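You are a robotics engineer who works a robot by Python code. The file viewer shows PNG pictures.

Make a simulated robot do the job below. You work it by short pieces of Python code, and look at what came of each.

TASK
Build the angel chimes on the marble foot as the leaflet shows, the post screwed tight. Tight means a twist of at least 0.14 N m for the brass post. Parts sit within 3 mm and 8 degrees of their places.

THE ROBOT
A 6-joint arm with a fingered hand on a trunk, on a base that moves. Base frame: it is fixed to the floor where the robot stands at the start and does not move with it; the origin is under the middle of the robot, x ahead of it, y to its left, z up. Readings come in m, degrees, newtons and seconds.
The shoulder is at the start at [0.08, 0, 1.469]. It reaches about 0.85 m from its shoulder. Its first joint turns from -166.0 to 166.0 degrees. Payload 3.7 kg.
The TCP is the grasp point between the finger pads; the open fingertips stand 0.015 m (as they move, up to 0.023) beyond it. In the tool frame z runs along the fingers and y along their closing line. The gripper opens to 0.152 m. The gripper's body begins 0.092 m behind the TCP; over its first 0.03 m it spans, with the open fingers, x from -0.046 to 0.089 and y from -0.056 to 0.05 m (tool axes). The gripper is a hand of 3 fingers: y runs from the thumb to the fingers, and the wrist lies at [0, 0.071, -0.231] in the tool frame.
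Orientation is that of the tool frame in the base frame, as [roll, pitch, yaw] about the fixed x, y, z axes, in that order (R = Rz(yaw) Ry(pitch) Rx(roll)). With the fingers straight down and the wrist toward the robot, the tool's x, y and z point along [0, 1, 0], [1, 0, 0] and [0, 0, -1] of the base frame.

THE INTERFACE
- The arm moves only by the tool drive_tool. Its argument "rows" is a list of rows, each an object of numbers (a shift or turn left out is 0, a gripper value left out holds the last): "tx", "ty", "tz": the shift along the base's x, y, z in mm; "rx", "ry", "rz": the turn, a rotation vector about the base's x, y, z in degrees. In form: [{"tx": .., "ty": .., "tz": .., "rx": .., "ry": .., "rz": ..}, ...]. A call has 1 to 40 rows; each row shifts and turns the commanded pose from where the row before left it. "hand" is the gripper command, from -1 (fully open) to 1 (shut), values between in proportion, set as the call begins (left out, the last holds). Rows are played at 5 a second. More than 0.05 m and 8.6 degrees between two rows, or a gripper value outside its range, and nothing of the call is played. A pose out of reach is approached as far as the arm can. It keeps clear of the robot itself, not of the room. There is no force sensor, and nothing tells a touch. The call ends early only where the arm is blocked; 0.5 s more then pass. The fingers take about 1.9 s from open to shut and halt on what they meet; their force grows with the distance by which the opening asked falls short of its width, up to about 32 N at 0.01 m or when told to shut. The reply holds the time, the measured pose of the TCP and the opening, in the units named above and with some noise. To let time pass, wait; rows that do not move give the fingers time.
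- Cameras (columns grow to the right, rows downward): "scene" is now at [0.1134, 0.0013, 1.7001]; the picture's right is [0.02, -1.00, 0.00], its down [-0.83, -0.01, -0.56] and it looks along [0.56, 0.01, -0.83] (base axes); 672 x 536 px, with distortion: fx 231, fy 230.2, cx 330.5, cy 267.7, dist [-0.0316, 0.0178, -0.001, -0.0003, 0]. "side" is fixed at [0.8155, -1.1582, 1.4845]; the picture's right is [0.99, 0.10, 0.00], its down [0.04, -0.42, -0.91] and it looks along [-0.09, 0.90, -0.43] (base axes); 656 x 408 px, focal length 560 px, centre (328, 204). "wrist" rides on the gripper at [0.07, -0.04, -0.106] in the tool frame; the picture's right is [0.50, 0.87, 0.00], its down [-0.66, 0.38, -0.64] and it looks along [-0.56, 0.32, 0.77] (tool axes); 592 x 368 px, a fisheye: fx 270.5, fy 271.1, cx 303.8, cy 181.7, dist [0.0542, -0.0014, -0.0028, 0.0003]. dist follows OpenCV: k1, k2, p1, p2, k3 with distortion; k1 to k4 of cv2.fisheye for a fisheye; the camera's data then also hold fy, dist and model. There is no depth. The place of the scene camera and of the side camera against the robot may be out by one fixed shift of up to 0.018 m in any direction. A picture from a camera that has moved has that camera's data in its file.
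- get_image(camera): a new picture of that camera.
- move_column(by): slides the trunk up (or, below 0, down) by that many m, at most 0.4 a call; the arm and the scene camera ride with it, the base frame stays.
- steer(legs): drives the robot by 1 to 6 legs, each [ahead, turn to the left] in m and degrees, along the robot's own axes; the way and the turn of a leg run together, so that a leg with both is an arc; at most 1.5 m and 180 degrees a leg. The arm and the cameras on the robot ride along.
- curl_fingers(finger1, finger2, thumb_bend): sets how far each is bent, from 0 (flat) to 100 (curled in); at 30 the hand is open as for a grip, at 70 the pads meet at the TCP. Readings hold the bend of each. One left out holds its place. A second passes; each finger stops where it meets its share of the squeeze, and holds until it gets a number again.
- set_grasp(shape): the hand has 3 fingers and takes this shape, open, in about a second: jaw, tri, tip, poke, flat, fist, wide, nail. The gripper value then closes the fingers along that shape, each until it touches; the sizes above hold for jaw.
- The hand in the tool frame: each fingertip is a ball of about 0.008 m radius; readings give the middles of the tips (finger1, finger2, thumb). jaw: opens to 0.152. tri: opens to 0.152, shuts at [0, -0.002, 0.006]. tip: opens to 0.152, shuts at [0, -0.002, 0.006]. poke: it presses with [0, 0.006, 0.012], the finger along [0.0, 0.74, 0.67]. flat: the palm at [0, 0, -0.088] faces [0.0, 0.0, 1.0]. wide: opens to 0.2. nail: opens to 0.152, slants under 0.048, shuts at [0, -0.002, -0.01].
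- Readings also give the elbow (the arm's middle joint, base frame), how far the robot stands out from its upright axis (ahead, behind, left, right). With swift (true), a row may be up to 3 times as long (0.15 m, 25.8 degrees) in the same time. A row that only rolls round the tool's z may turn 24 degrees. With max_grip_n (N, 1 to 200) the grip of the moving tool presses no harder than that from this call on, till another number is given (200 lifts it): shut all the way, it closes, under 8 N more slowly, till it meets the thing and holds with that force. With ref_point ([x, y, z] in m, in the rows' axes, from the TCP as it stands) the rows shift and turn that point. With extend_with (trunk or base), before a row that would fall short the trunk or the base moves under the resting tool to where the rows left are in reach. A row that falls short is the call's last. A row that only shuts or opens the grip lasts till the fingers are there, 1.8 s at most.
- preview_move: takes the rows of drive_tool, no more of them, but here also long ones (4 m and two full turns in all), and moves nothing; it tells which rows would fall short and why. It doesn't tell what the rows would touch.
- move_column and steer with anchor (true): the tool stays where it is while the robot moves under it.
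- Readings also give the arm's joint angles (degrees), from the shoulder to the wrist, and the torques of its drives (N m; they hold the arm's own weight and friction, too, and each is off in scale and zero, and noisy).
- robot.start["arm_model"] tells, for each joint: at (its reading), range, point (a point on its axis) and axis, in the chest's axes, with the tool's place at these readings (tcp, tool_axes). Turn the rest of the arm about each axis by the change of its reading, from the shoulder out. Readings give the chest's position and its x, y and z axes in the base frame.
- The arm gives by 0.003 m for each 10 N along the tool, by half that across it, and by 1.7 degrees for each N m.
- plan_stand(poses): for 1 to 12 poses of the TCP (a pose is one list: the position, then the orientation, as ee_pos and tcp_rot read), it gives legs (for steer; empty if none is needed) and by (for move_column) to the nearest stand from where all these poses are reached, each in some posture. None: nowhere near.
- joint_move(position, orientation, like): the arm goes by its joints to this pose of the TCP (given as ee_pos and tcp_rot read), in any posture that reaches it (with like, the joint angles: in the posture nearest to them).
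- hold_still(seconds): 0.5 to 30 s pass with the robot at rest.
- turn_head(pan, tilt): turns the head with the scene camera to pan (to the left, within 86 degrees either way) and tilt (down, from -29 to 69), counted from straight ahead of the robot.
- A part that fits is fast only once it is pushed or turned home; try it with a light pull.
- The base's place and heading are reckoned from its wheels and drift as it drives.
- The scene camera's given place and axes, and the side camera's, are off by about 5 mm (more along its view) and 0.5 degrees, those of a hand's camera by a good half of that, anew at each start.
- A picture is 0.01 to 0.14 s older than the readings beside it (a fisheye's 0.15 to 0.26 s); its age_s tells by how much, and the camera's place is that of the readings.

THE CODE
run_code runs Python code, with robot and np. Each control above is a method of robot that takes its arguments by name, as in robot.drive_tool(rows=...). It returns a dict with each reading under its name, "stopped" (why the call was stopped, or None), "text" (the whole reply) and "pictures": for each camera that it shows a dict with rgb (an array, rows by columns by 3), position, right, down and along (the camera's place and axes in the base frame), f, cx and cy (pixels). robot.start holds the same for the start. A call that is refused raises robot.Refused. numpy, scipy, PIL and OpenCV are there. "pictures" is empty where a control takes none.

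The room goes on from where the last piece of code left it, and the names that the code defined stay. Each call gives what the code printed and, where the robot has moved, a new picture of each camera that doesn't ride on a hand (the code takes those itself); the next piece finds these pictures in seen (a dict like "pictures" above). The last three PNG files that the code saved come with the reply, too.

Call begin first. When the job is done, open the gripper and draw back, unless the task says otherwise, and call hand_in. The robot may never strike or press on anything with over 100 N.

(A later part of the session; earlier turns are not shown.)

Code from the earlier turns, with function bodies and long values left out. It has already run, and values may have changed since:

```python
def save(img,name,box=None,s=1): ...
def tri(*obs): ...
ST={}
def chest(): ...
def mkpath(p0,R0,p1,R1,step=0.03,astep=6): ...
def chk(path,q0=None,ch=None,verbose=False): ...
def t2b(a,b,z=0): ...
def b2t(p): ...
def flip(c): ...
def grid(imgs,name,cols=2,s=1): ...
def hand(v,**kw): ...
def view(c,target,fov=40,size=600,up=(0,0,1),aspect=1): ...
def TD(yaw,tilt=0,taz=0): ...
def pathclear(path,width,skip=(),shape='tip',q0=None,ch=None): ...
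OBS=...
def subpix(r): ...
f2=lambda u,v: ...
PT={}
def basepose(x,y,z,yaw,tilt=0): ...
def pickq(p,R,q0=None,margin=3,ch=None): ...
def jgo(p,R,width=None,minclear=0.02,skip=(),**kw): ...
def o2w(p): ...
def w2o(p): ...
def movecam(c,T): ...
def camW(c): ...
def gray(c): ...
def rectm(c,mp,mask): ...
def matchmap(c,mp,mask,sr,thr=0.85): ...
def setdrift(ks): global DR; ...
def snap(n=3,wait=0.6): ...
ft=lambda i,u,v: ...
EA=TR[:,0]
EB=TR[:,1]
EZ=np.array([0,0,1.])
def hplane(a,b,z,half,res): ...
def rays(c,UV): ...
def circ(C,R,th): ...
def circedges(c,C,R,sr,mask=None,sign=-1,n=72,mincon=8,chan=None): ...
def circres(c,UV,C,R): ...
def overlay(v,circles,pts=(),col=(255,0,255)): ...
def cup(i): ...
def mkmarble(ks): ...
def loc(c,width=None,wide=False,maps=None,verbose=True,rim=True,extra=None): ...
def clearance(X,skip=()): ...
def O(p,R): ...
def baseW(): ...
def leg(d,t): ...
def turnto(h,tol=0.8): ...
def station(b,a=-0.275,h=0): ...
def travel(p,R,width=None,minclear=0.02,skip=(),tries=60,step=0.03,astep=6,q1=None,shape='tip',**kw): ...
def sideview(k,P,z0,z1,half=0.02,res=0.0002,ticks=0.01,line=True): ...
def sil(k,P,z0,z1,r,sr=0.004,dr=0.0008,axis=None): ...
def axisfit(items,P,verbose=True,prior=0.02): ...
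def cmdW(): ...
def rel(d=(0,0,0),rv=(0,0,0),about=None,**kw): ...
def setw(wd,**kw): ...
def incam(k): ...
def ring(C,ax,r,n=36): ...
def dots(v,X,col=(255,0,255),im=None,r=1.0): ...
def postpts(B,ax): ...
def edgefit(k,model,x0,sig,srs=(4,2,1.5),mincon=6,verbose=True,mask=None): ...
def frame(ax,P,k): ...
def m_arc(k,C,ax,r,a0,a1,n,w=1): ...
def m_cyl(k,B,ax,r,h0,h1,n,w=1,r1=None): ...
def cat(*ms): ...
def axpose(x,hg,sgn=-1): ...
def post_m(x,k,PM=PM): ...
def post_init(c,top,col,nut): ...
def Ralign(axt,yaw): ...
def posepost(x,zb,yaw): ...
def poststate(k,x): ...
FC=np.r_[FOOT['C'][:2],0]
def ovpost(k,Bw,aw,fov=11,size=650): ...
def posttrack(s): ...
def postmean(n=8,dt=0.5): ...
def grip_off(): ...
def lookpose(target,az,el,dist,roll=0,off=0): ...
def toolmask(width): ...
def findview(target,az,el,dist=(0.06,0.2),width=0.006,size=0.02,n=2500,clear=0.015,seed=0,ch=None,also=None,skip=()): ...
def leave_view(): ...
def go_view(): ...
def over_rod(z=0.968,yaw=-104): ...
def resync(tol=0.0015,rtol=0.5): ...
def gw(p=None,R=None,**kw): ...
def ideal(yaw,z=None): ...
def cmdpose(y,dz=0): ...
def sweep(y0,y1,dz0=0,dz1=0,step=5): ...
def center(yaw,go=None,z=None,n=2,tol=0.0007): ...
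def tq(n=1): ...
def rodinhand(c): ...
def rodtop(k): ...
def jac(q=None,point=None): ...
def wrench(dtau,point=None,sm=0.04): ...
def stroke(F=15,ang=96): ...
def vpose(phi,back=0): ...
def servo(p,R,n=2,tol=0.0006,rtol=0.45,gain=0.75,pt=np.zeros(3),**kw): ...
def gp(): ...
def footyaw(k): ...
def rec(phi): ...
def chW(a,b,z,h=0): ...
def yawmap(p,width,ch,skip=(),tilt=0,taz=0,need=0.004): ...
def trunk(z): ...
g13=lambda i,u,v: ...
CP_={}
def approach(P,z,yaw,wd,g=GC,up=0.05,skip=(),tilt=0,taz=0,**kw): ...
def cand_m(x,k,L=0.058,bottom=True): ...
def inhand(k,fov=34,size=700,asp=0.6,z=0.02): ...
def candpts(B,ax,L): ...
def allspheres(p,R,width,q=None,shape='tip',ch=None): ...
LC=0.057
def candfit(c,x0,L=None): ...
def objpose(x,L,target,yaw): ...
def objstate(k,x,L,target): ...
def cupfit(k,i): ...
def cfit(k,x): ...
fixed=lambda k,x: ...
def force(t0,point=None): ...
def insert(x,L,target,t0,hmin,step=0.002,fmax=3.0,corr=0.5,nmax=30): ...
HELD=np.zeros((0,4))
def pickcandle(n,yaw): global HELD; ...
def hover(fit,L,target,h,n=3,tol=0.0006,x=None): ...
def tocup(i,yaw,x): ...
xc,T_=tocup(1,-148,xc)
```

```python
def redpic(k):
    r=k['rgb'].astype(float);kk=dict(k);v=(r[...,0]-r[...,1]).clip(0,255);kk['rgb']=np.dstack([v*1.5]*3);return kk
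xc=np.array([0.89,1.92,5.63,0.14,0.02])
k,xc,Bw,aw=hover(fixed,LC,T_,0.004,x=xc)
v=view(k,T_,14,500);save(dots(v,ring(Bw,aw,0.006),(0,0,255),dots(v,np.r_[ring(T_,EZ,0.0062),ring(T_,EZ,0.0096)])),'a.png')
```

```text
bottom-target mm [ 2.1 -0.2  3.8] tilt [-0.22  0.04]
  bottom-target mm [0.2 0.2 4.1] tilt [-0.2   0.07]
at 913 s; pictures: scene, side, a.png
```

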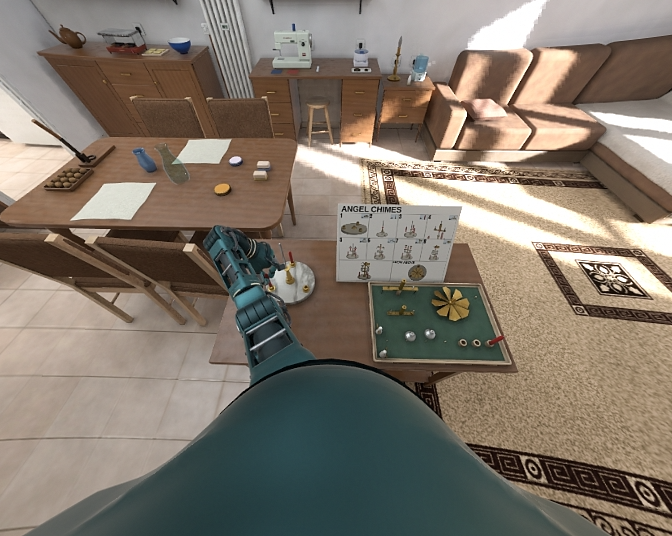

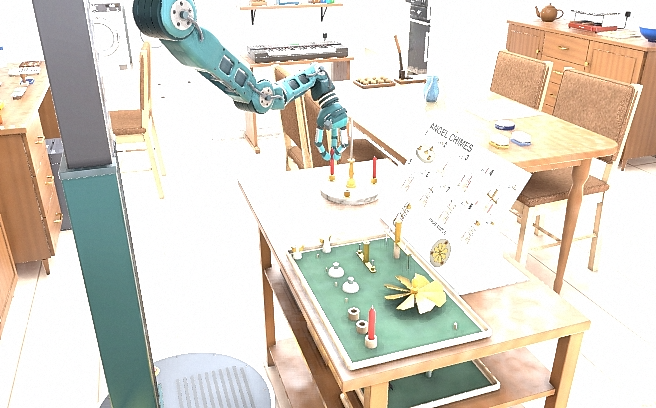

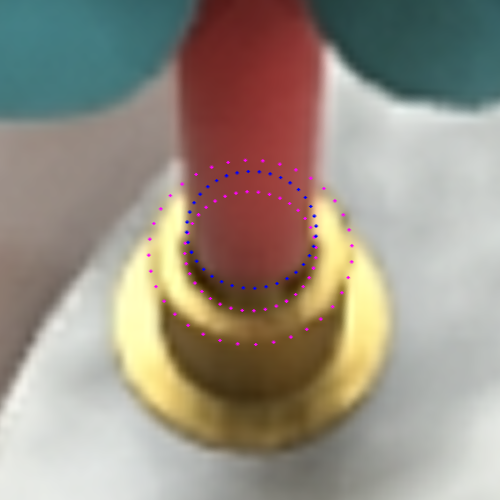

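```python
def finishcandle(i,name):
    global HELD
    t0=tq(2);k,d,F=insert(xc,LC,T_,t0,-0.02,corr=0.3,fmax=4)
    if d[2]>-0.014: raise RuntimeError('not down')
    rel(EZ*0.001);setw(0.028);HELD=np.zeros((0,4));ka=loc(snap(),verbose=False)
    rel(EZ*0.05,step=0.01);kb=loc(snap())
    v=b2t(cup(i));OBS[name]=('c',v[0],v[1],0.006,0.8,0.891)
    grid([sideview(k,cup(i),0.79,0.9,0.02,0.00015) for k in(ka,kb)],'b.png',2)
finishcandle(1,'candL')
```

```text
at [0.2 0.2 4.2] F [ 0.  -0.   0.1]
  at [0.2 1.1 2.4] F [-0.  -0.   0.1]
  at [ 0.2  0.9 -0.1] F [-0.   0.   0.2]
  at [-0.2  0.5 -1.7] F [-0.1 -0.1  0. ]
  at [-0.2  0.2 -4.2] F [-0.  -0.1  0.2]
  at [-1.1 -0.5 -5.1] F [-0.1 -0.   0. ]
  at [-0.5  1.1 -8.6] F [-0.3 -0.1 -0.2]
  at [-0.9 -0.6 -9.8] F [-0.1  0.   0.2]
  at [  0.6   1.1 -11.5] F [-0.2 -0.1  0. ]
  at [  0.1   0.5 -14.2] F [-0.2 -0.   0.3]
  at [  0.6  -0.7 -15.6] F [-0.  -0.4 -3.2]
  at [  0.7  -0.4 -16. ] F [ 0.1 -0.2 -4. ]
  at [  0.4   0.2 -16.9] F [-0.3  0.1 -8.6]
loc 6 28 med 0.46 corr [-0.8  1.  -0.3 -0.2  0.4  0.9] sd [0.3 0.3 0.2 1.1 1.1 1.1]
at 939 s; pictures: scene, side, b.png
```

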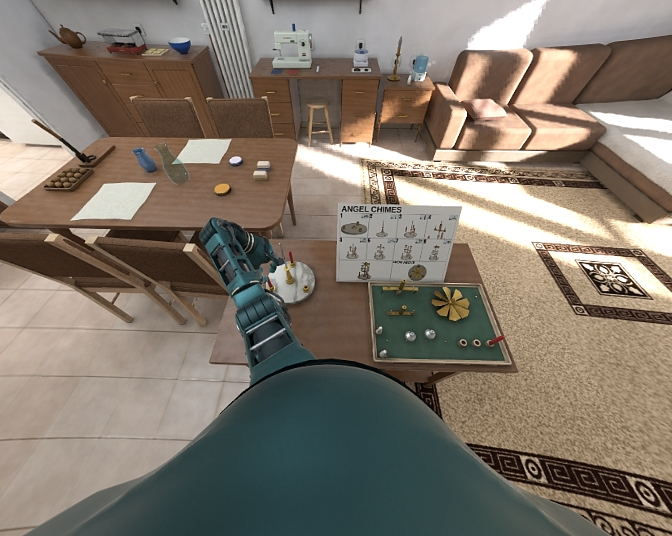

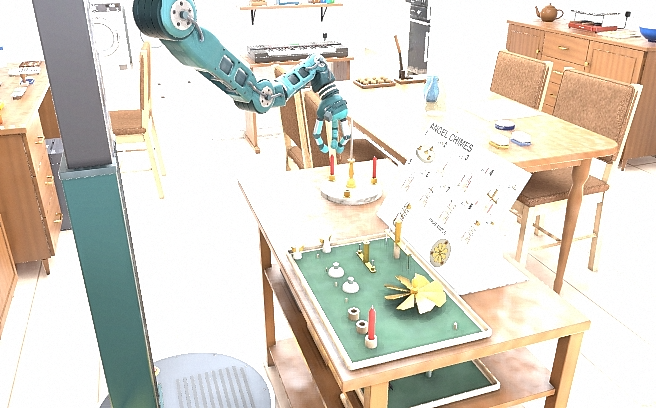

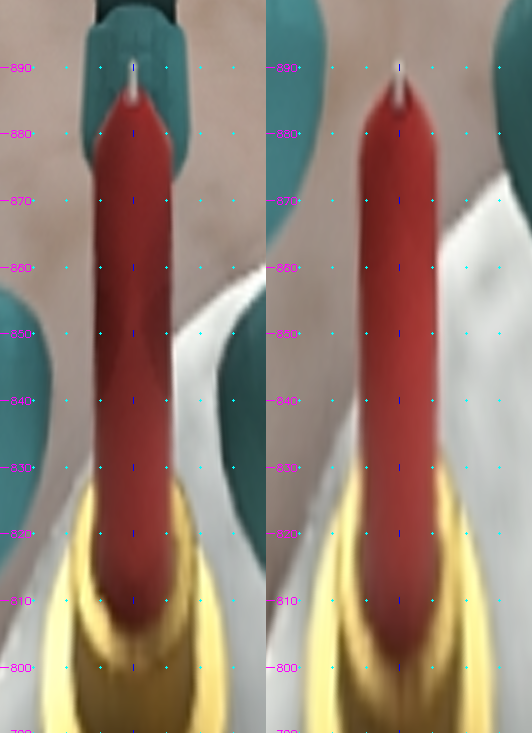

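```python
rel(EZ*0.012-EA*0.03+EB*0.01,rv=(0,0,15),step=0.012)
travel(t2b(0.2,0.6,0.95),TD(-130),step=0.025,tries=200)
travel(t2b(0.1,0.2,0.96),TD(-175))
print(yawmap(np.r_[CP_['c3'][:2],0.851],0.03,chest(),('cand',)))
xc=pickcandle('c3',-185)
```

```text
|....oo|oo..oo|ooo...|......|......|.
loc: too few features
  err mm [-1.4 -1.9 -2.6] deg [ 0.21 -0.32 -0.33] n 0
loc: too few features
  err mm [-0.9  1.  -0.6] deg [0.21 0.18 0.08] n 0
clear (0.0067, 'candc3', 2)
loc: too few features
  err mm [0.2 1.1 2. ] deg [0.12 0.14 0.16] n 0
loc: too few features
  err mm [-0.7 -0.6 -0.2] deg [0.07 0.12 0.19] n 0
loc: too few features
  err mm [ 0.8 -0.1  0.1] deg [0.14 0.09 0.09] n 0
loc: too few features
[[0.0093, 0.0053, 0.0056], [-0.0108, 0.0059, 0.0061], [-0.0001, -0.0117, 0.0056]] 0.0081
edgefit 31 / 31 med px 0.18 [-1.38  1.37  5.87 -0.55 -0.41] sd [0.5  0.29 0.2  0.54 0.32]
at 959 s; pictures: scene, side, a.png
```

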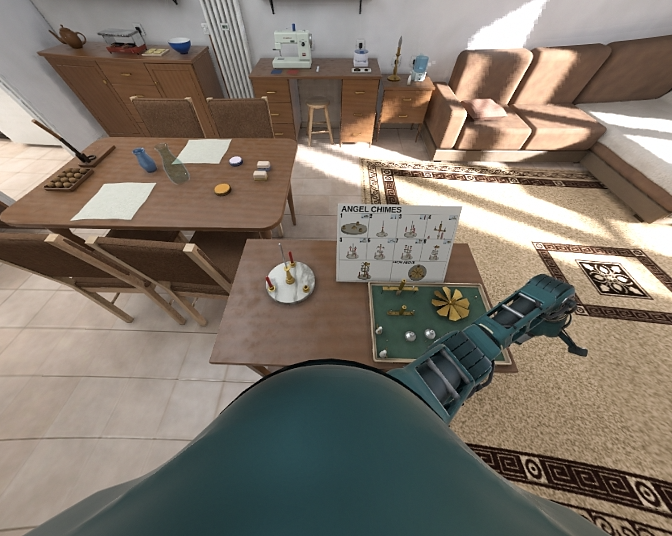

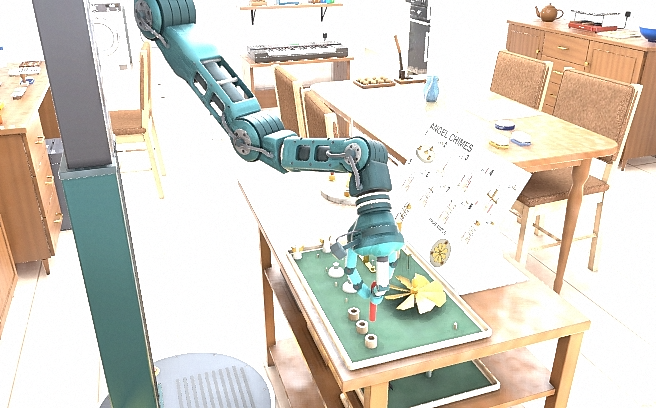

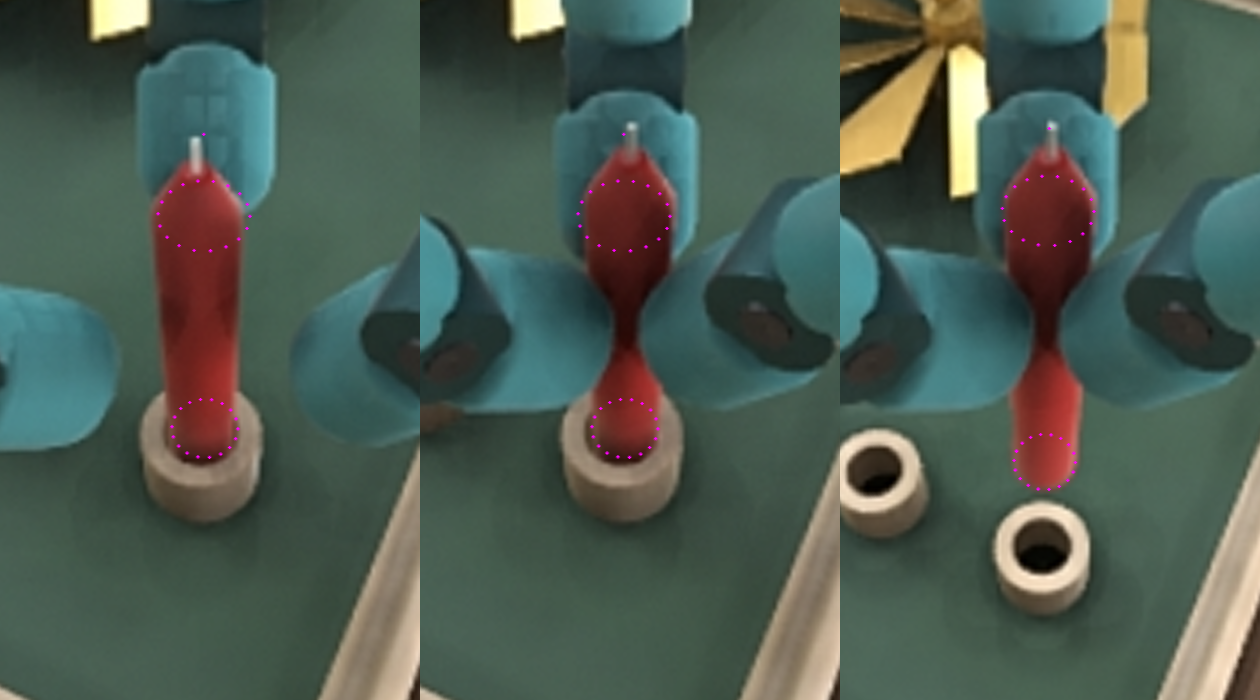

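```python
def tocup(i,yaw,x):
    travel(t2b(0.2,0.6,0.95),TD(-130),step=0.025)
    p,R,B=objpose(x,LC,cup(i)+EZ*0.03,yaw)
    print(pathclear(mkpath(*O(p,R),*O(p-EZ*0.047,R),0.005),0.03,('cup%d'%i,'foot')),chk(mkpath(*O(p,R),*O(p-EZ*0.05,R),0.005),pickq(*O(p,R))))
    travel(p,R,step=0.02,minclear=0.02,tries=150)
    k=loc(snap());x2=candfit(redpic(k),x);Bw,aw=objstate(k,x,LC,cup(i));T_=cupfit(k,i)
    rel(np.r_[(T_-Bw)[:2],-0.008]);k=loc(snap());T_=(T_+cupfit(k,i))/2
    k,x,Bw,aw=hover(fixed,LC,T_,0.004,x=x)
    v=view(k,T_,14,500);grid([flip(k),dots(v,ring(Bw,aw,0.006),(0,0,255),dots(v,np.r_[ring(T_,EZ,0.0062),ring(T_,EZ,0.0096)]))],'a.png')
    return x,T_
rel(EZ*0.02,step=0.01);travel(t2b(0.1,0.2,0.96),TD(-175),step=0.02)
xc,T_=tocup(2,-118,xc)
```

```text
(0.0149, 'table', 9) (True, 'margin 27 maxstep 1', array([ -19.2454,   22.2228,    0.    ,   86.9661,  -28.5567,  -80.2841, -134.7927]))
loc 9 31 med 0.71 corr [ 0.5  1.2 -0.8  0.4 -0.2 -0.7] sd [0.3 0.2 0.3 1.1 1.1 1. ]
edgefit 31 / 31 med px 0.30 [-3.09  2.09  5.91 -0.99  0.13] sd [0.51 0.3  0.2  0.55 0.33]
  bottom-target mm [ 3.5  2.3 30.9] tilt [-0.32 -0.12]
  cup corr [-0.11  0.3   0.  ]
loc 7 32 med 0.86 corr [-0.1  1.6 -0.2  0.7  0.2 -0.5] sd [0.3 0.2 0.3 1.1 1.1 1.1]
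  cup corr [-0.    0.13  0.  ]
  bottom-target mm [ 0.1 -0.2 23.4] tilt [-0.44 -0.11]
  bottom-target mm [ 0.3 -0.6  3.5] tilt [-0.38 -0.09]
  bottom-target mm [ 0.3 -0.6  3.8] tilt [-0.39 -0.09]
  bottom-target mm [ 0.3 -0.6  3.8] tilt [-0.39 -0.09]
at 974 s; pictures: scene, side, a.png
```

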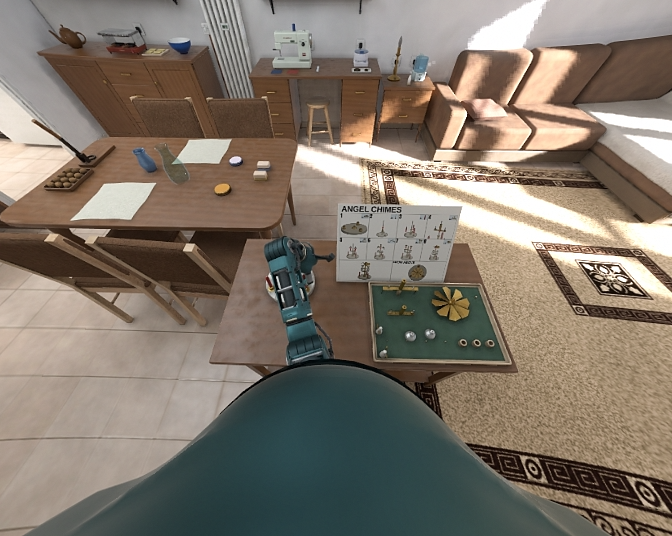

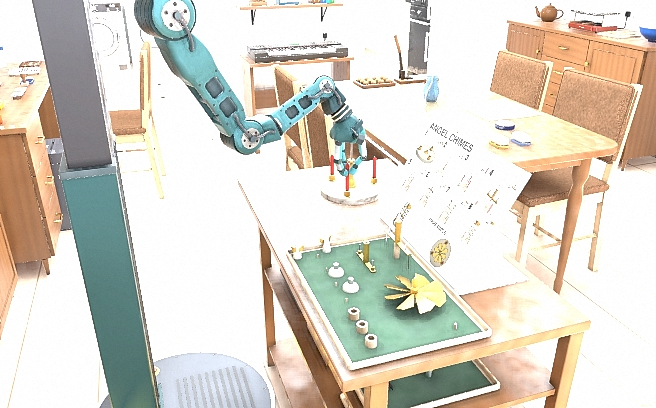

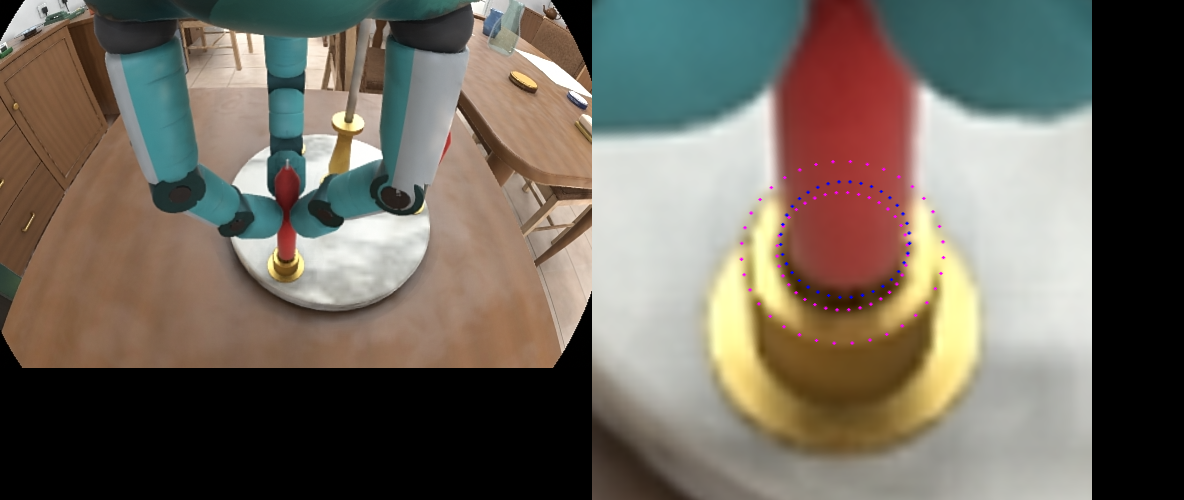

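```python
T_=T_-EB*0.0005
finishcandle(2,'candR')
```

```text
at [ 0.2 -0.1  3.8] F [ 0.  -0.1 -0. ]
  at [0.4 1.1 1.6] F [-0.1 -0.   0. ]
  at [ 0.5  0.  -1.4] F [ 0.1 -0.1 -0.3]
  at [-0.8  0.1 -2.8] F [-0.1 -0.2 -0. ]
  at [-0.9  0.7 -4.9] F [-0.1 -0.1  0. ]
  at [ 1.4  0.4 -7.3] F [ 0.2 -0.2  0. ]
  at [ 0.4  0.4 -8.7] F [ 0.2 -0.1 -0.1]
  at [  2.    3.  -10.9] F [ 0.  -0.1  0.3]
  at [ -1.5  -0.4 -13.3] F [-0.2 -0.1  0.1]
  at [ -1.1  -0.8 -15. ] F [-0.1 -0.2  0.1]
  at [ -0.    0.2 -15.9] F [ 0.1 -0.1 -0.6]
  at [  0.8  -0.2 -16.7] F [ 0.4 -0.4 -5.5]
loc 7 33 med 0.58 corr [ 0.3  1.2 -0.   0.2 -0.4 -0.4] sd [0.3 0.2 0.3 1.1 1.1 1.1]
at 999 s; pictures: scene, side, b.png
```

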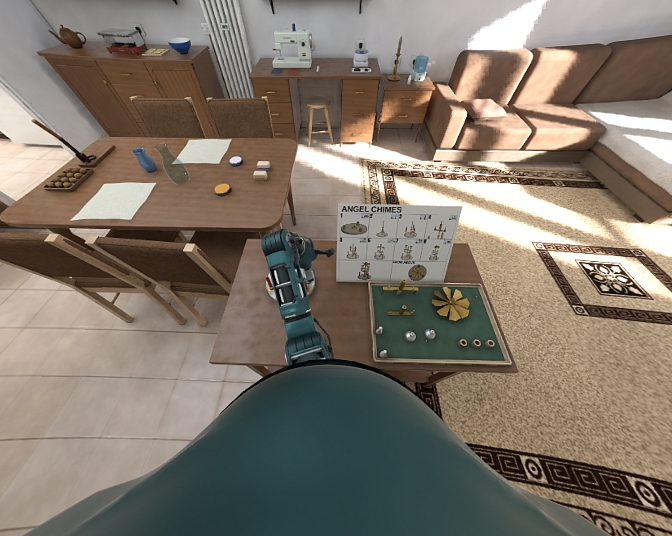

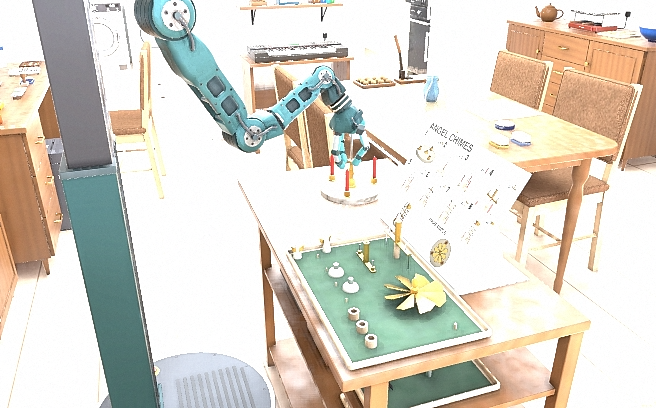

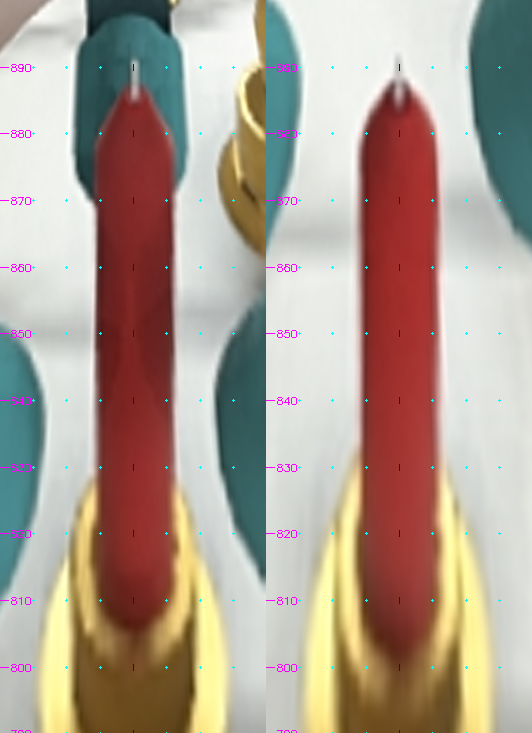

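```python
rel(EZ*0.012-EA*0.02-EB*0.02,step=0.012)
travel(t2b(0.2,0.55,0.95),TD(-135),step=0.025,tries=200)
trunk(1.42)
OBS['arm1']=('b',np.array([0.2,0.349,0.80]),np.array([0.006,0.047,0.016]));OBS['arm1t']=('c',0.2009,0.3493,0.007,0.78,0.841)
OBS['arm2']=('b',np.array([0.281,0.349,0.815]),np.array([0.006,0.064,0.029]));OBS['arm2t']=('c',0.28,0.349,0.007,0.78,0.885)
OBS.pop('small')
OBS['bell1']=('c',0.1178,0.3284,0.018,0.78,0.811);OBS['bell2']=('c',0.1263,0.259,0.018,0.78,0.811);OBS['ang1']=('c',0.1307,0.4339,0.018,0.78,0.827);OBS['ang2']=('c',0.0539,0.4289,0.018,0.78,0.827)
setw(0.09);AV=[]
for a,b,z,yaw,tl,az in[(0.19,0.35,0.875,-210,15,0),(0.2,0.345,0.875,-135,0,0),(0.17,0.33,0.87,-170,25,30),(0.16,0.37,0.88,-250,25,-50)]:
    try: travel(t2b(a,b,z),TD(yaw,tl,az));AV.append(loc(snap(),rim=False));print(ST['joint angles'])
    except RuntimeError as e: print(yaw,e)
grid([flip(k) for k in AV],'a.png',2,1.3)
```

```text
loc 10 0 med 0.25 corr [ 0.6  0.5 -1.1 -0.3  0.3 -1.2] sd [0.4 0.3 0.3 0.7 1.  0.8]
[27.5, 14.9, 0.0, 84.9, -33.0, -89.4, -85.7]
loc 11 0 med 0.36 corr [-0.7  0.4  0.1  0.1  0.7 -0.2] sd [0.2 0.2 0.2 0.8 1.  0.9]
[30.5, 13.6, 0.0, 86.2, -10.7, -60.9, -163.6]
loc 8 0 med 0.19 corr [ 0.1  0.8  0.1 -0.2 -0.2  0.3] sd [0.2 0.3 0.4 0.7 0.9 1. ]
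[43.9, 7.6, 0.0, 91.1, -3.4, -60.8, -134.8]
loc 18 0 med 0.49 corr [-0.3  1.  -0.9  1.   1.3  0.2] sd [0.2 0.3 0.3 0.5 0.9 0.9]
[18.9, 10.2, 0.0, 89.8, -38.2, -110.0, -40.7]
at 1018 s; pictures: scene, side, a.png
```

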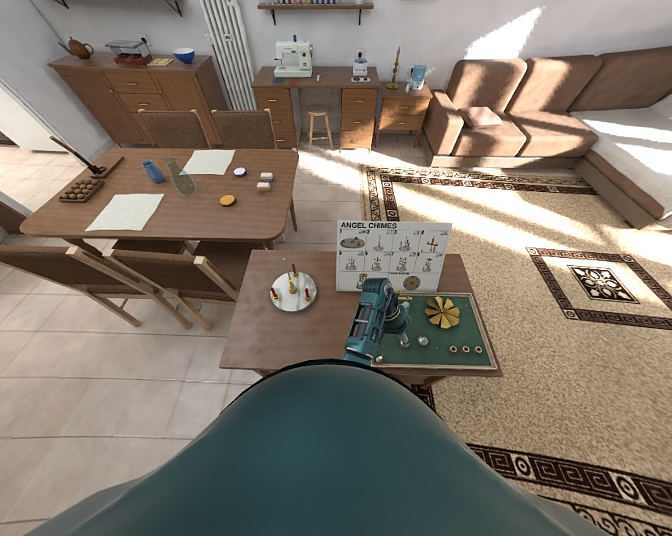

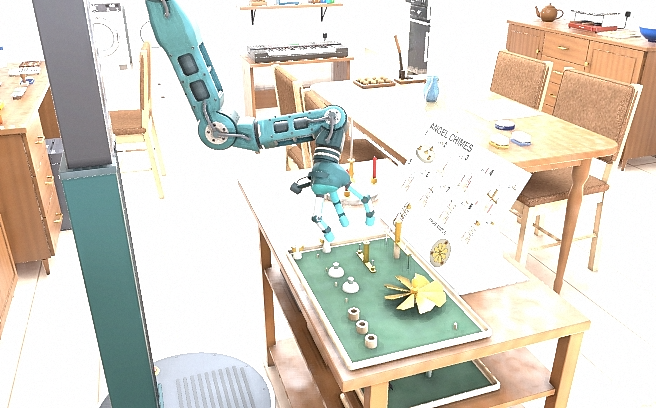

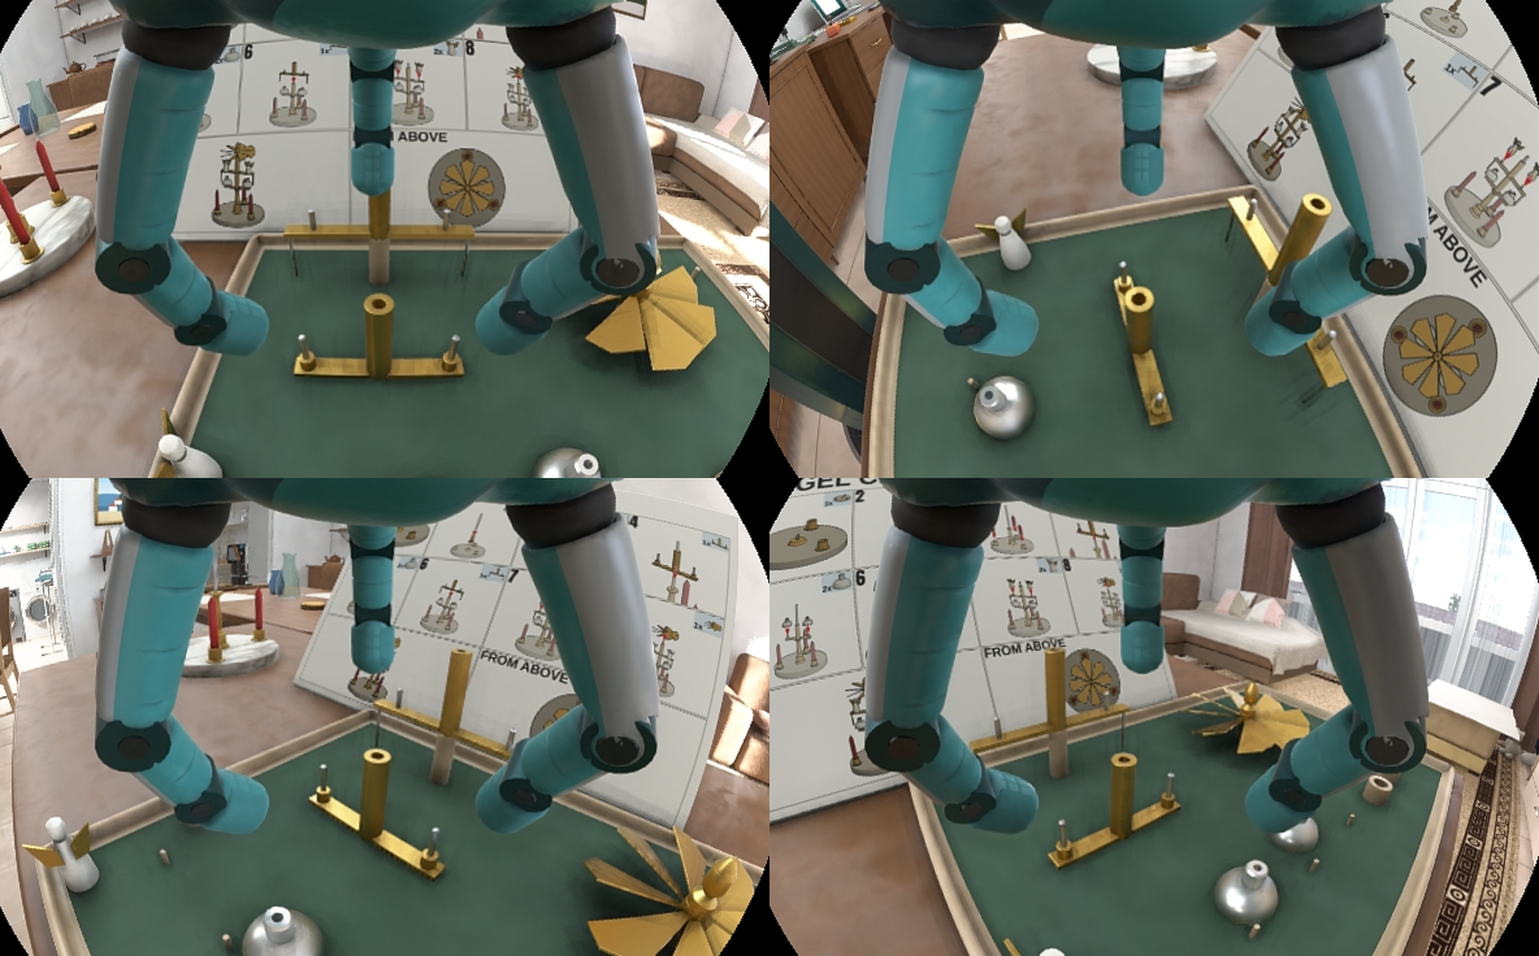

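```python
for n,o in dict(a1top=[(0,378,303),(1,1139,299),(2,376,757),(3,1124,760)],a1L=[(0,301,337),(1,1123,264),(2,323,766),(3,1062,822)],a1R=[(0,457,338),(1,1160,398),(2,436,830),(3,1171,775)],
  a2top=[(1,1317,204),(2,462,652),(3,1055,651)],a2L=[(0,311,211),(1,1254,200),(2,399,690),(3,997,720)],a2R=[(0,447,211),(1,1332,333),(2,512,730)],
  bell1=[(0,588,465),(1,988,396),(2,278,915),(3,1258,868)],ang1=[(0,171,444),(1,1003,225),(2,55,825)]).items():
    Xp,e=tri(*[(AV[i],g13(i,u,v)) for i,u,v in o]);PT[n]=Xp;print(n,b2t(Xp),(e*1000).round(1))
for it in range(2):P1=axisfit([(k,0.812,0.832,0.007) for k in AV],PT['a1top'] if it==0 else P1)
print(b2t(P1))
grid([sideview(k,P1,0.775,0.85,0.055,0.00016) for k in (AV[0],AV[2])]+[view(AV[1],PT['a1top'],10,468)['rgb'],sideview(AV[2],PT['a1L'],0.78,0.825,0.02,0.0001,0.005)],'a.png',2)
```

```text
a1top [0.2001 0.349  0.8415] [0.8 0.4 1.  0.3]
a1L [0.2003 0.3887 0.8166] [0.3 0.4 0.4 0.1]
a1R [0.2    0.3085 0.8163] [0.3 0.6 0.5 0.5]
a2top [0.2798 0.3484 0.8841] [0.1 0.2 0.2]
a2L [0.2797 0.3925 0.845 ] [0.5 0.7 0.5 0.6]
a2R [0.2791 0.3048 0.8453] [0.1 0.2 0.2]
bell1 [0.1168 0.3127 0.8336] [34.  10.5  7.4 25.1]
ang1 [0.105  0.4105 0.8449] [19.6 31.7 49. ]
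offs [0.6 0.2 0.2 0.2] res [-0.2 -0.1  0.2  0. ] [(np.float64(6.6), 14), (np.float64(6.8), 27), (np.float64(6.8), 18), (np.float64(6.5), 15)]
offs [ 0.1  0.  -0.2 -0. ] res [-0.1 -0.1  0.2  0. ] [(np.float64(6.6), 14), (np.float64(6.7), 26), (np.float64(6.8), 18), (np.float64(6.5), 15)]
[0.2002 0.3486 0.    ]
at 1018 s; pictures: a.png
```

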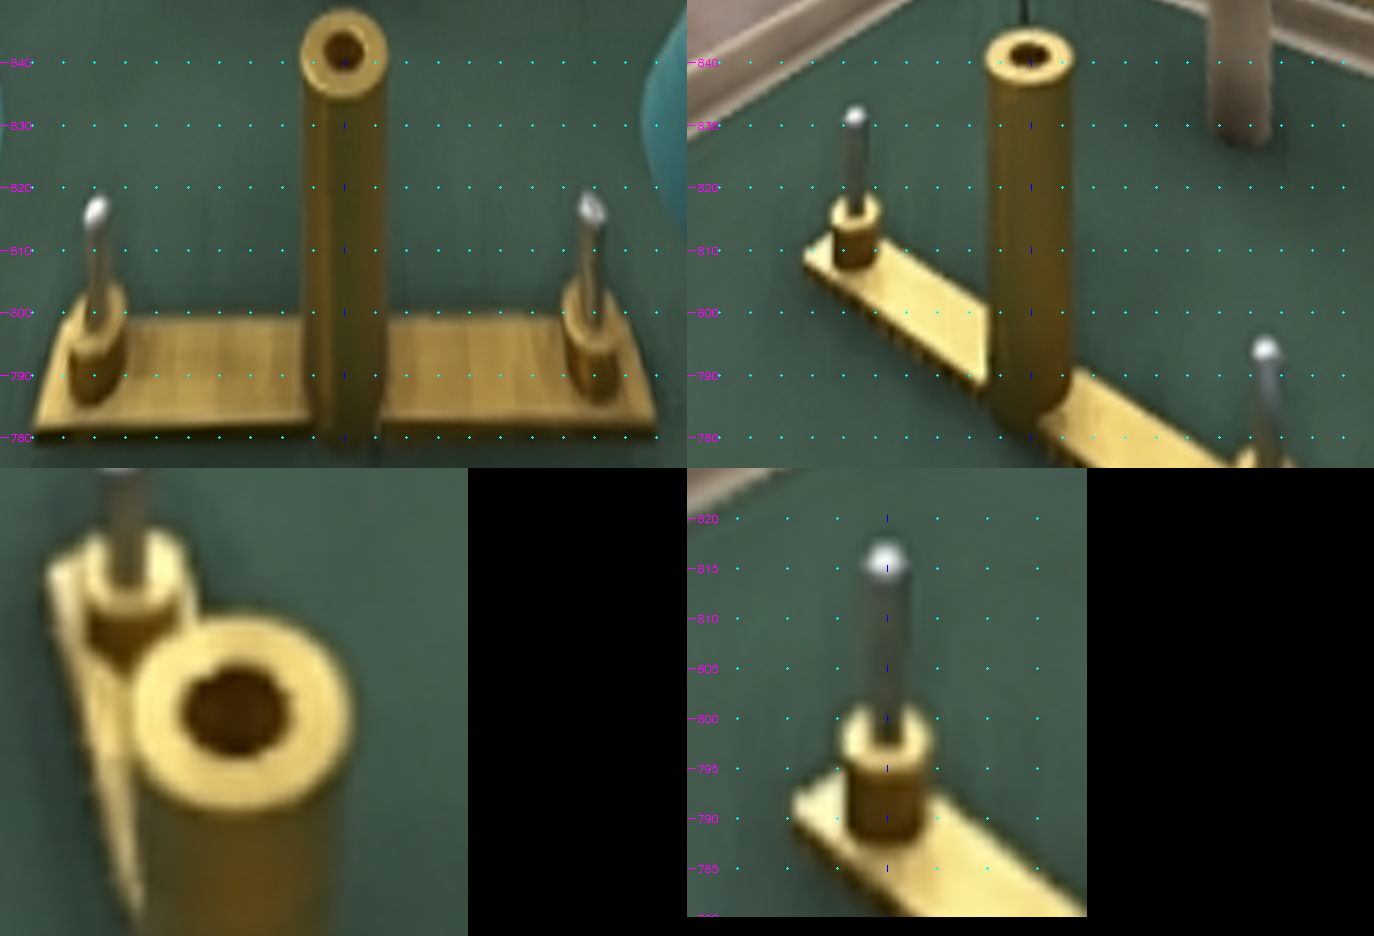

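```python
print('place',yawmap(np.r_[FC[:2],1.08],0.01,chW(-0.257,0.584,1.43),('post',)));print('     ',yawmap(np.r_[FC[:2],0.938],0.01,chW(-0.257,0.584,1.43),('post',)));print('pick ',yawmap(np.r_[P1[:2],0.84],0.03,chest(),('arm1',)))
def m_seg(A,B_,n,w=1):
    t=np.linspace(0,1,n)[:,None];d=(B_-A)/np.linalg.norm(B_-A);return A+(B_-A)*t,np.tile(d,(n,1)),np.full(n,float(w))
def pose6(x,hg,sgn=-1):
    B,ax=axpose(x,hg,sgn);u=np.array([np.cos(np.radians(x[5])),np.sin(np.radians(x[5])),0]);u-=ax*(u@ax);u/=np.linalg.norm(u);return B,ax,u,np.cross(ax,u)
def tox(B,ax,u,hg): return np.r_[(B+ax*hg)*1000,np.degrees(np.arctan(ax[:2]/abs(ax[2]))),np.degrees(np.arctan2(u[1],u[0]))]
A1=dict(L=54.3,ro=6.8,ri=3.3,hb=3.2,wb=6,lb=47,hs=11,rs=4.1,hp=29,rp=2.0,d=40)
def arm1_m(x,k,A=A1):
    B,ax,u,v=pose6(x,0.047);p={a:b*1e-3 for a,b in A.items()};T=B+ax*p['hb']
    ms=[m_arc(k,B+ax*p['L'],ax,p['ro'],0,345,24),m_arc(k,B+ax*p['L'],ax,p['ri'],0,330,12),m_cyl(k,B,ax,p['ro'],0.008,0.016,4)]
    s=np.sign((k['position']-B)@u);e=np.sign((k['position']-B)@v)
    ms+=[m_seg(T+s*u*0.012-e*v*p['wb'],T+s*u*0.03-e*v*p['wb'],6),m_seg(T+s*u*0.01+e*v*p['wb'],T+s*u*0.045+e*v*p['wb'],9,0.6),m_seg(T+s*u*p['lb']-v*0.004,T+s*u*p['lb']+v*0.004,4,0.7)]
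    ms+=[m_arc(k,B+s*u*p['d']+ax*p['hs'],ax,p['rs'],-100,100,9),m_cyl(k,B+s*u*p['d'],ax,p['rp'],0.02,0.027,4,0.7)]
    return cat(*ms)
def arm1pts(x):
    B,ax,u,v=pose6(x,0.047);T=B+ax*0.0032
    return np.r_[ring(B+ax*0.0543,ax,0.0068,24),ring(B,ax,0.0068,16),ring(B+u*0.04+ax*0.011,ax,0.0041,10),ring(B-u*0.04+ax*0.011,ax,0.0041,10),[B+s*u*0.04+ax*0.0295 for s in(-1,1)],[T+u*a+v*b for a in np.linspace(-0.047,0.047,20) for b in(-0.006,0.006)]]
ka=approach(P1,0.834,-150,0.035,g=np.array([0,0.0015,0.006]),rim=False)
x0=tox(ka['Rt'].T@(np.r_[P1[:2],0.787]-ka['pt']),ka['Rt'].T@EZ,ka['Rt'].T@EB,0.047);print(x0)
kA=list(A1)
xx=edgefit(incam(ka),lambda x,k:arm1_m(x,k,dict(zip(kA,x[6:]))),np.r_[x0,list(A1.values())],[.6,.6,.5,.1,.1,.3]+[0.3]*len(kA),srs=(3,1.5));A1.update(zip(kA,xx[6:]));xa=xx[:6]
v=inhand(ka,44,900,0.8,0.03);grid([dots(v,arm1_m(xa,incam(ka))[0]),dots(v,arm1pts(xa))],'a.png')
```

```text
place |......|...ooo|oooo..|.ooooo|oo....|.
      |......|..oooo|ooooo.|oooooo|ooo...|.
pick  |oooooo|oooooo|.ooooo|oooooo|oo....|.
  err mm [-0.8 -2.2  0. ] deg [ 0.34 -0.17 -0.15] n 16
  err mm [ 0.2 -0.2  0.1] deg [ 0.35 -0.19 -0.12] n 17
clear (0.0066, 'arm1t', 9)
  err mm [-0.1  2.2  0.2] deg [ 0.39 -0.12 -0.11] n 8
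  err mm [ 0.   0.3 -0.8] deg [ 0.34 -0.14 -0.2 ] n 8
[ -0.157    1.7597   6.8304   0.2899  -0.221  120.1955]
edgefit 78 / 80 med px 0.11 [  0.32   1.5    6.6    0.32  -0.11 120.18  54.42   6.73   3.35   3.11   5.79  47.51  11.05   4.32  29.     1.75  39.86] sd [0.21 0.13 0.38 0.09 0.09 0.18 0.24 0.05 0.07 0.27 0.09 0.2  0.28 0.1  0.3  0.11 0.18]
at 1029 s; pictures: scene, side, a.png
```

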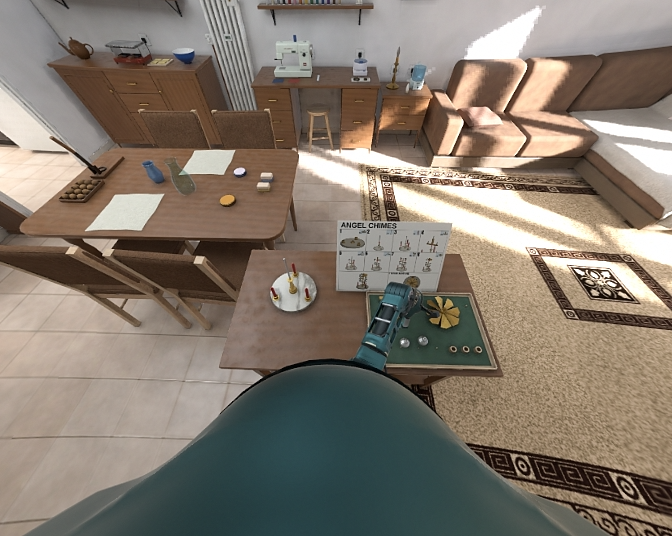

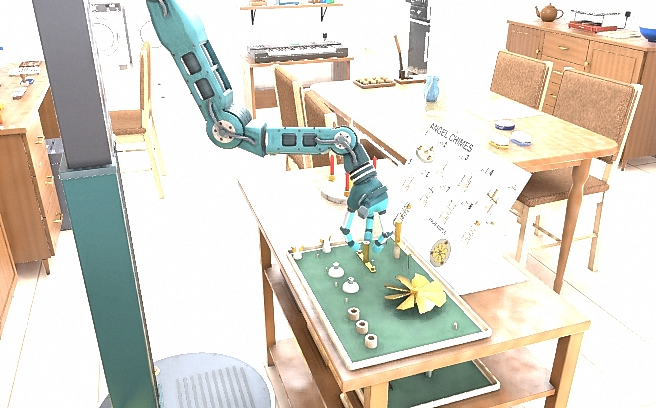

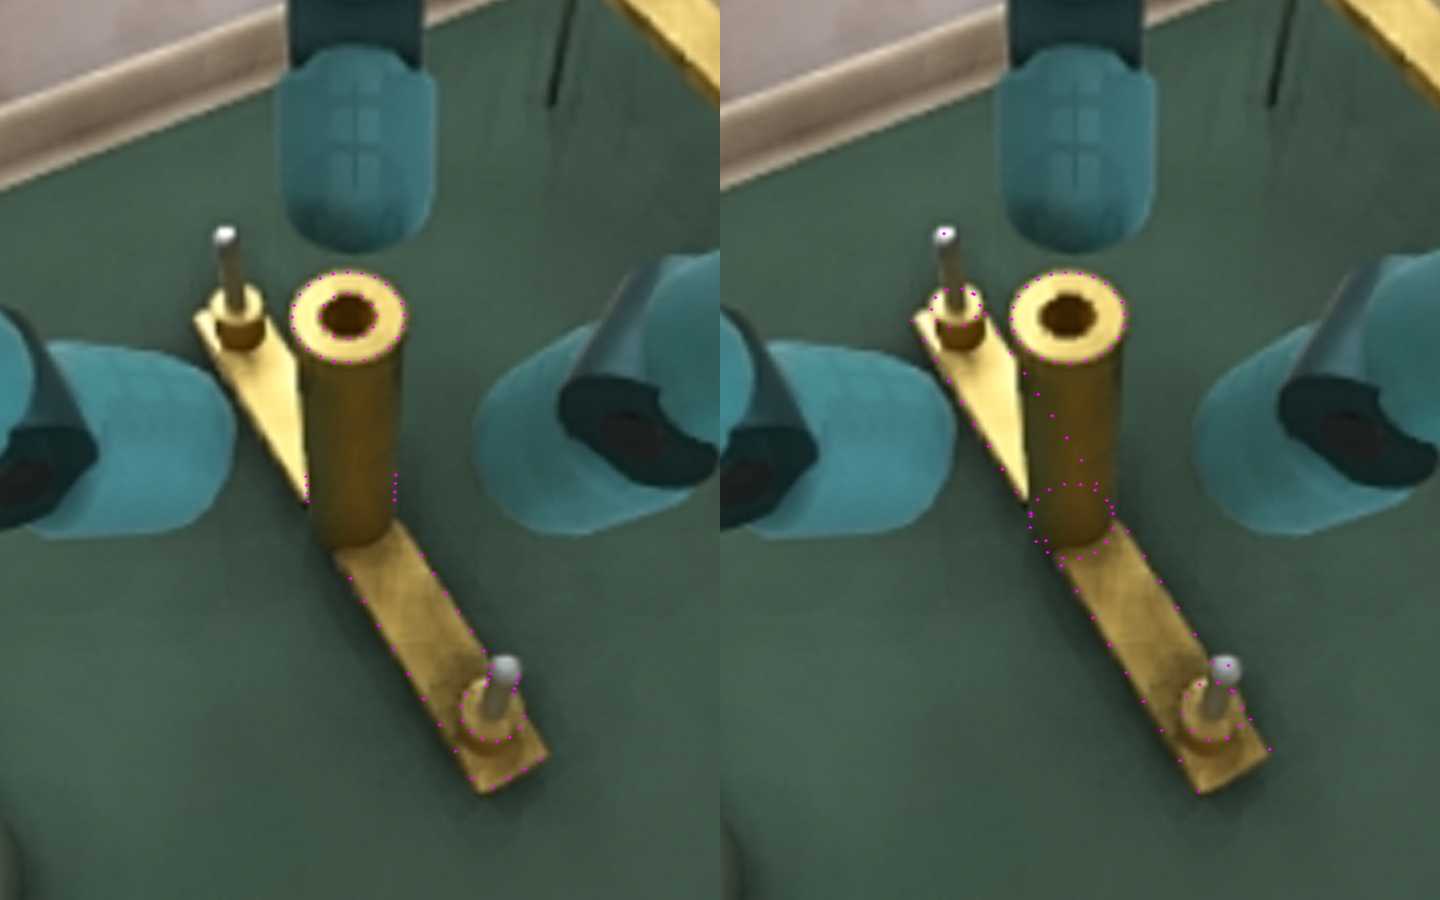

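```python
hand(1,max_grip_n=8);kb=snap();print(ST['fingertips'],ST['gripper_width'])
def arm1_h(x,k):
    B,ax,u,v=pose6(x,0.047);p={a:b*1e-3 for a,b in A1.items()};T=B+ax*p['hb']
    ms=[m_arc(k,B+ax*p['L'],ax,p['ro'],95,265,14),m_arc(k,B+ax*p['L'],ax,p['ro'],-50,50,7),m_arc(k,B+ax*p['L'],ax,p['ri'],0,330,12),m_cyl(k,B,ax,p['ro'],0.006,0.012,3,0.5)]
    s=np.sign((k['position']-B)@u);e=np.sign((k['position']-B)@v)
    ms+=[m_seg(T+s*u*0.012-e*v*p['wb'],T+s*u*0.03-e*v*p['wb'],6),m_seg(T+s*u*0.01+e*v*p['wb'],T+s*u*0.045+e*v*p['wb'],9,0.6),m_seg(T+s*u*p['lb']-v*0.004,T+s*u*p['lb']+v*0.004,4,0.7)]
    ms+=[m_arc(k,B+s*u*p['d']+ax*p['hs'],ax,p['rs'],-100,100,9),m_cyl(k,B+s*u*p['d'],ax,p['rp'],0.02,0.027,4,0.7)]
    return cat(*ms)
xb=edgefit(incam(kb),arm1_h,xa,[1.5,1.5,0.3,1.5,1.5,3],srs=(5,3,1.5))
rel(EZ*0.015,step=0.003);rel(EZ*0.025,step=0.006);kc=snap()
xc1=edgefit(incam(kc),arm1_h,xb,[1,1,0.3,1.5,1.5,3],srs=(5,3,1.5));kd=snap();xc1=edgefit(incam(kd),arm1_h,xc1,[1,1,0.3,1.5,1.5,3],srs=(3,1.5))
grid([dots(inhand(k,44,900,0.8,0.03),arm1pts(x)) for k,x in((kb,xb),(kd,xc1))],'a.png')
```

```text
[[0.0127, 0.0069, 0.0054], [-0.0107, 0.0065, 0.0063], [-0.0003, -0.0127, 0.0068]] 0.01
edgefit 71 / 75 med px 0.11 [  1.49   1.14   6.41   0.63   0.66 121.51] sd [0.15 0.09 0.24 0.21 0.21 0.24]
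edgefit 72 / 75 med px 0.20 [  1.49   1.     6.32  -0.87   0.24 120.2 ] sd [0.15 0.09 0.24 0.21 0.21 0.25]
edgefit 72 / 75 med px 0.16 [  1.66   0.93   6.22  -0.87   0.21 120.36] sd [0.15 0.09 0.24 0.21 0.21 0.26]
at 1035 s; pictures: scene, side, a.png
```

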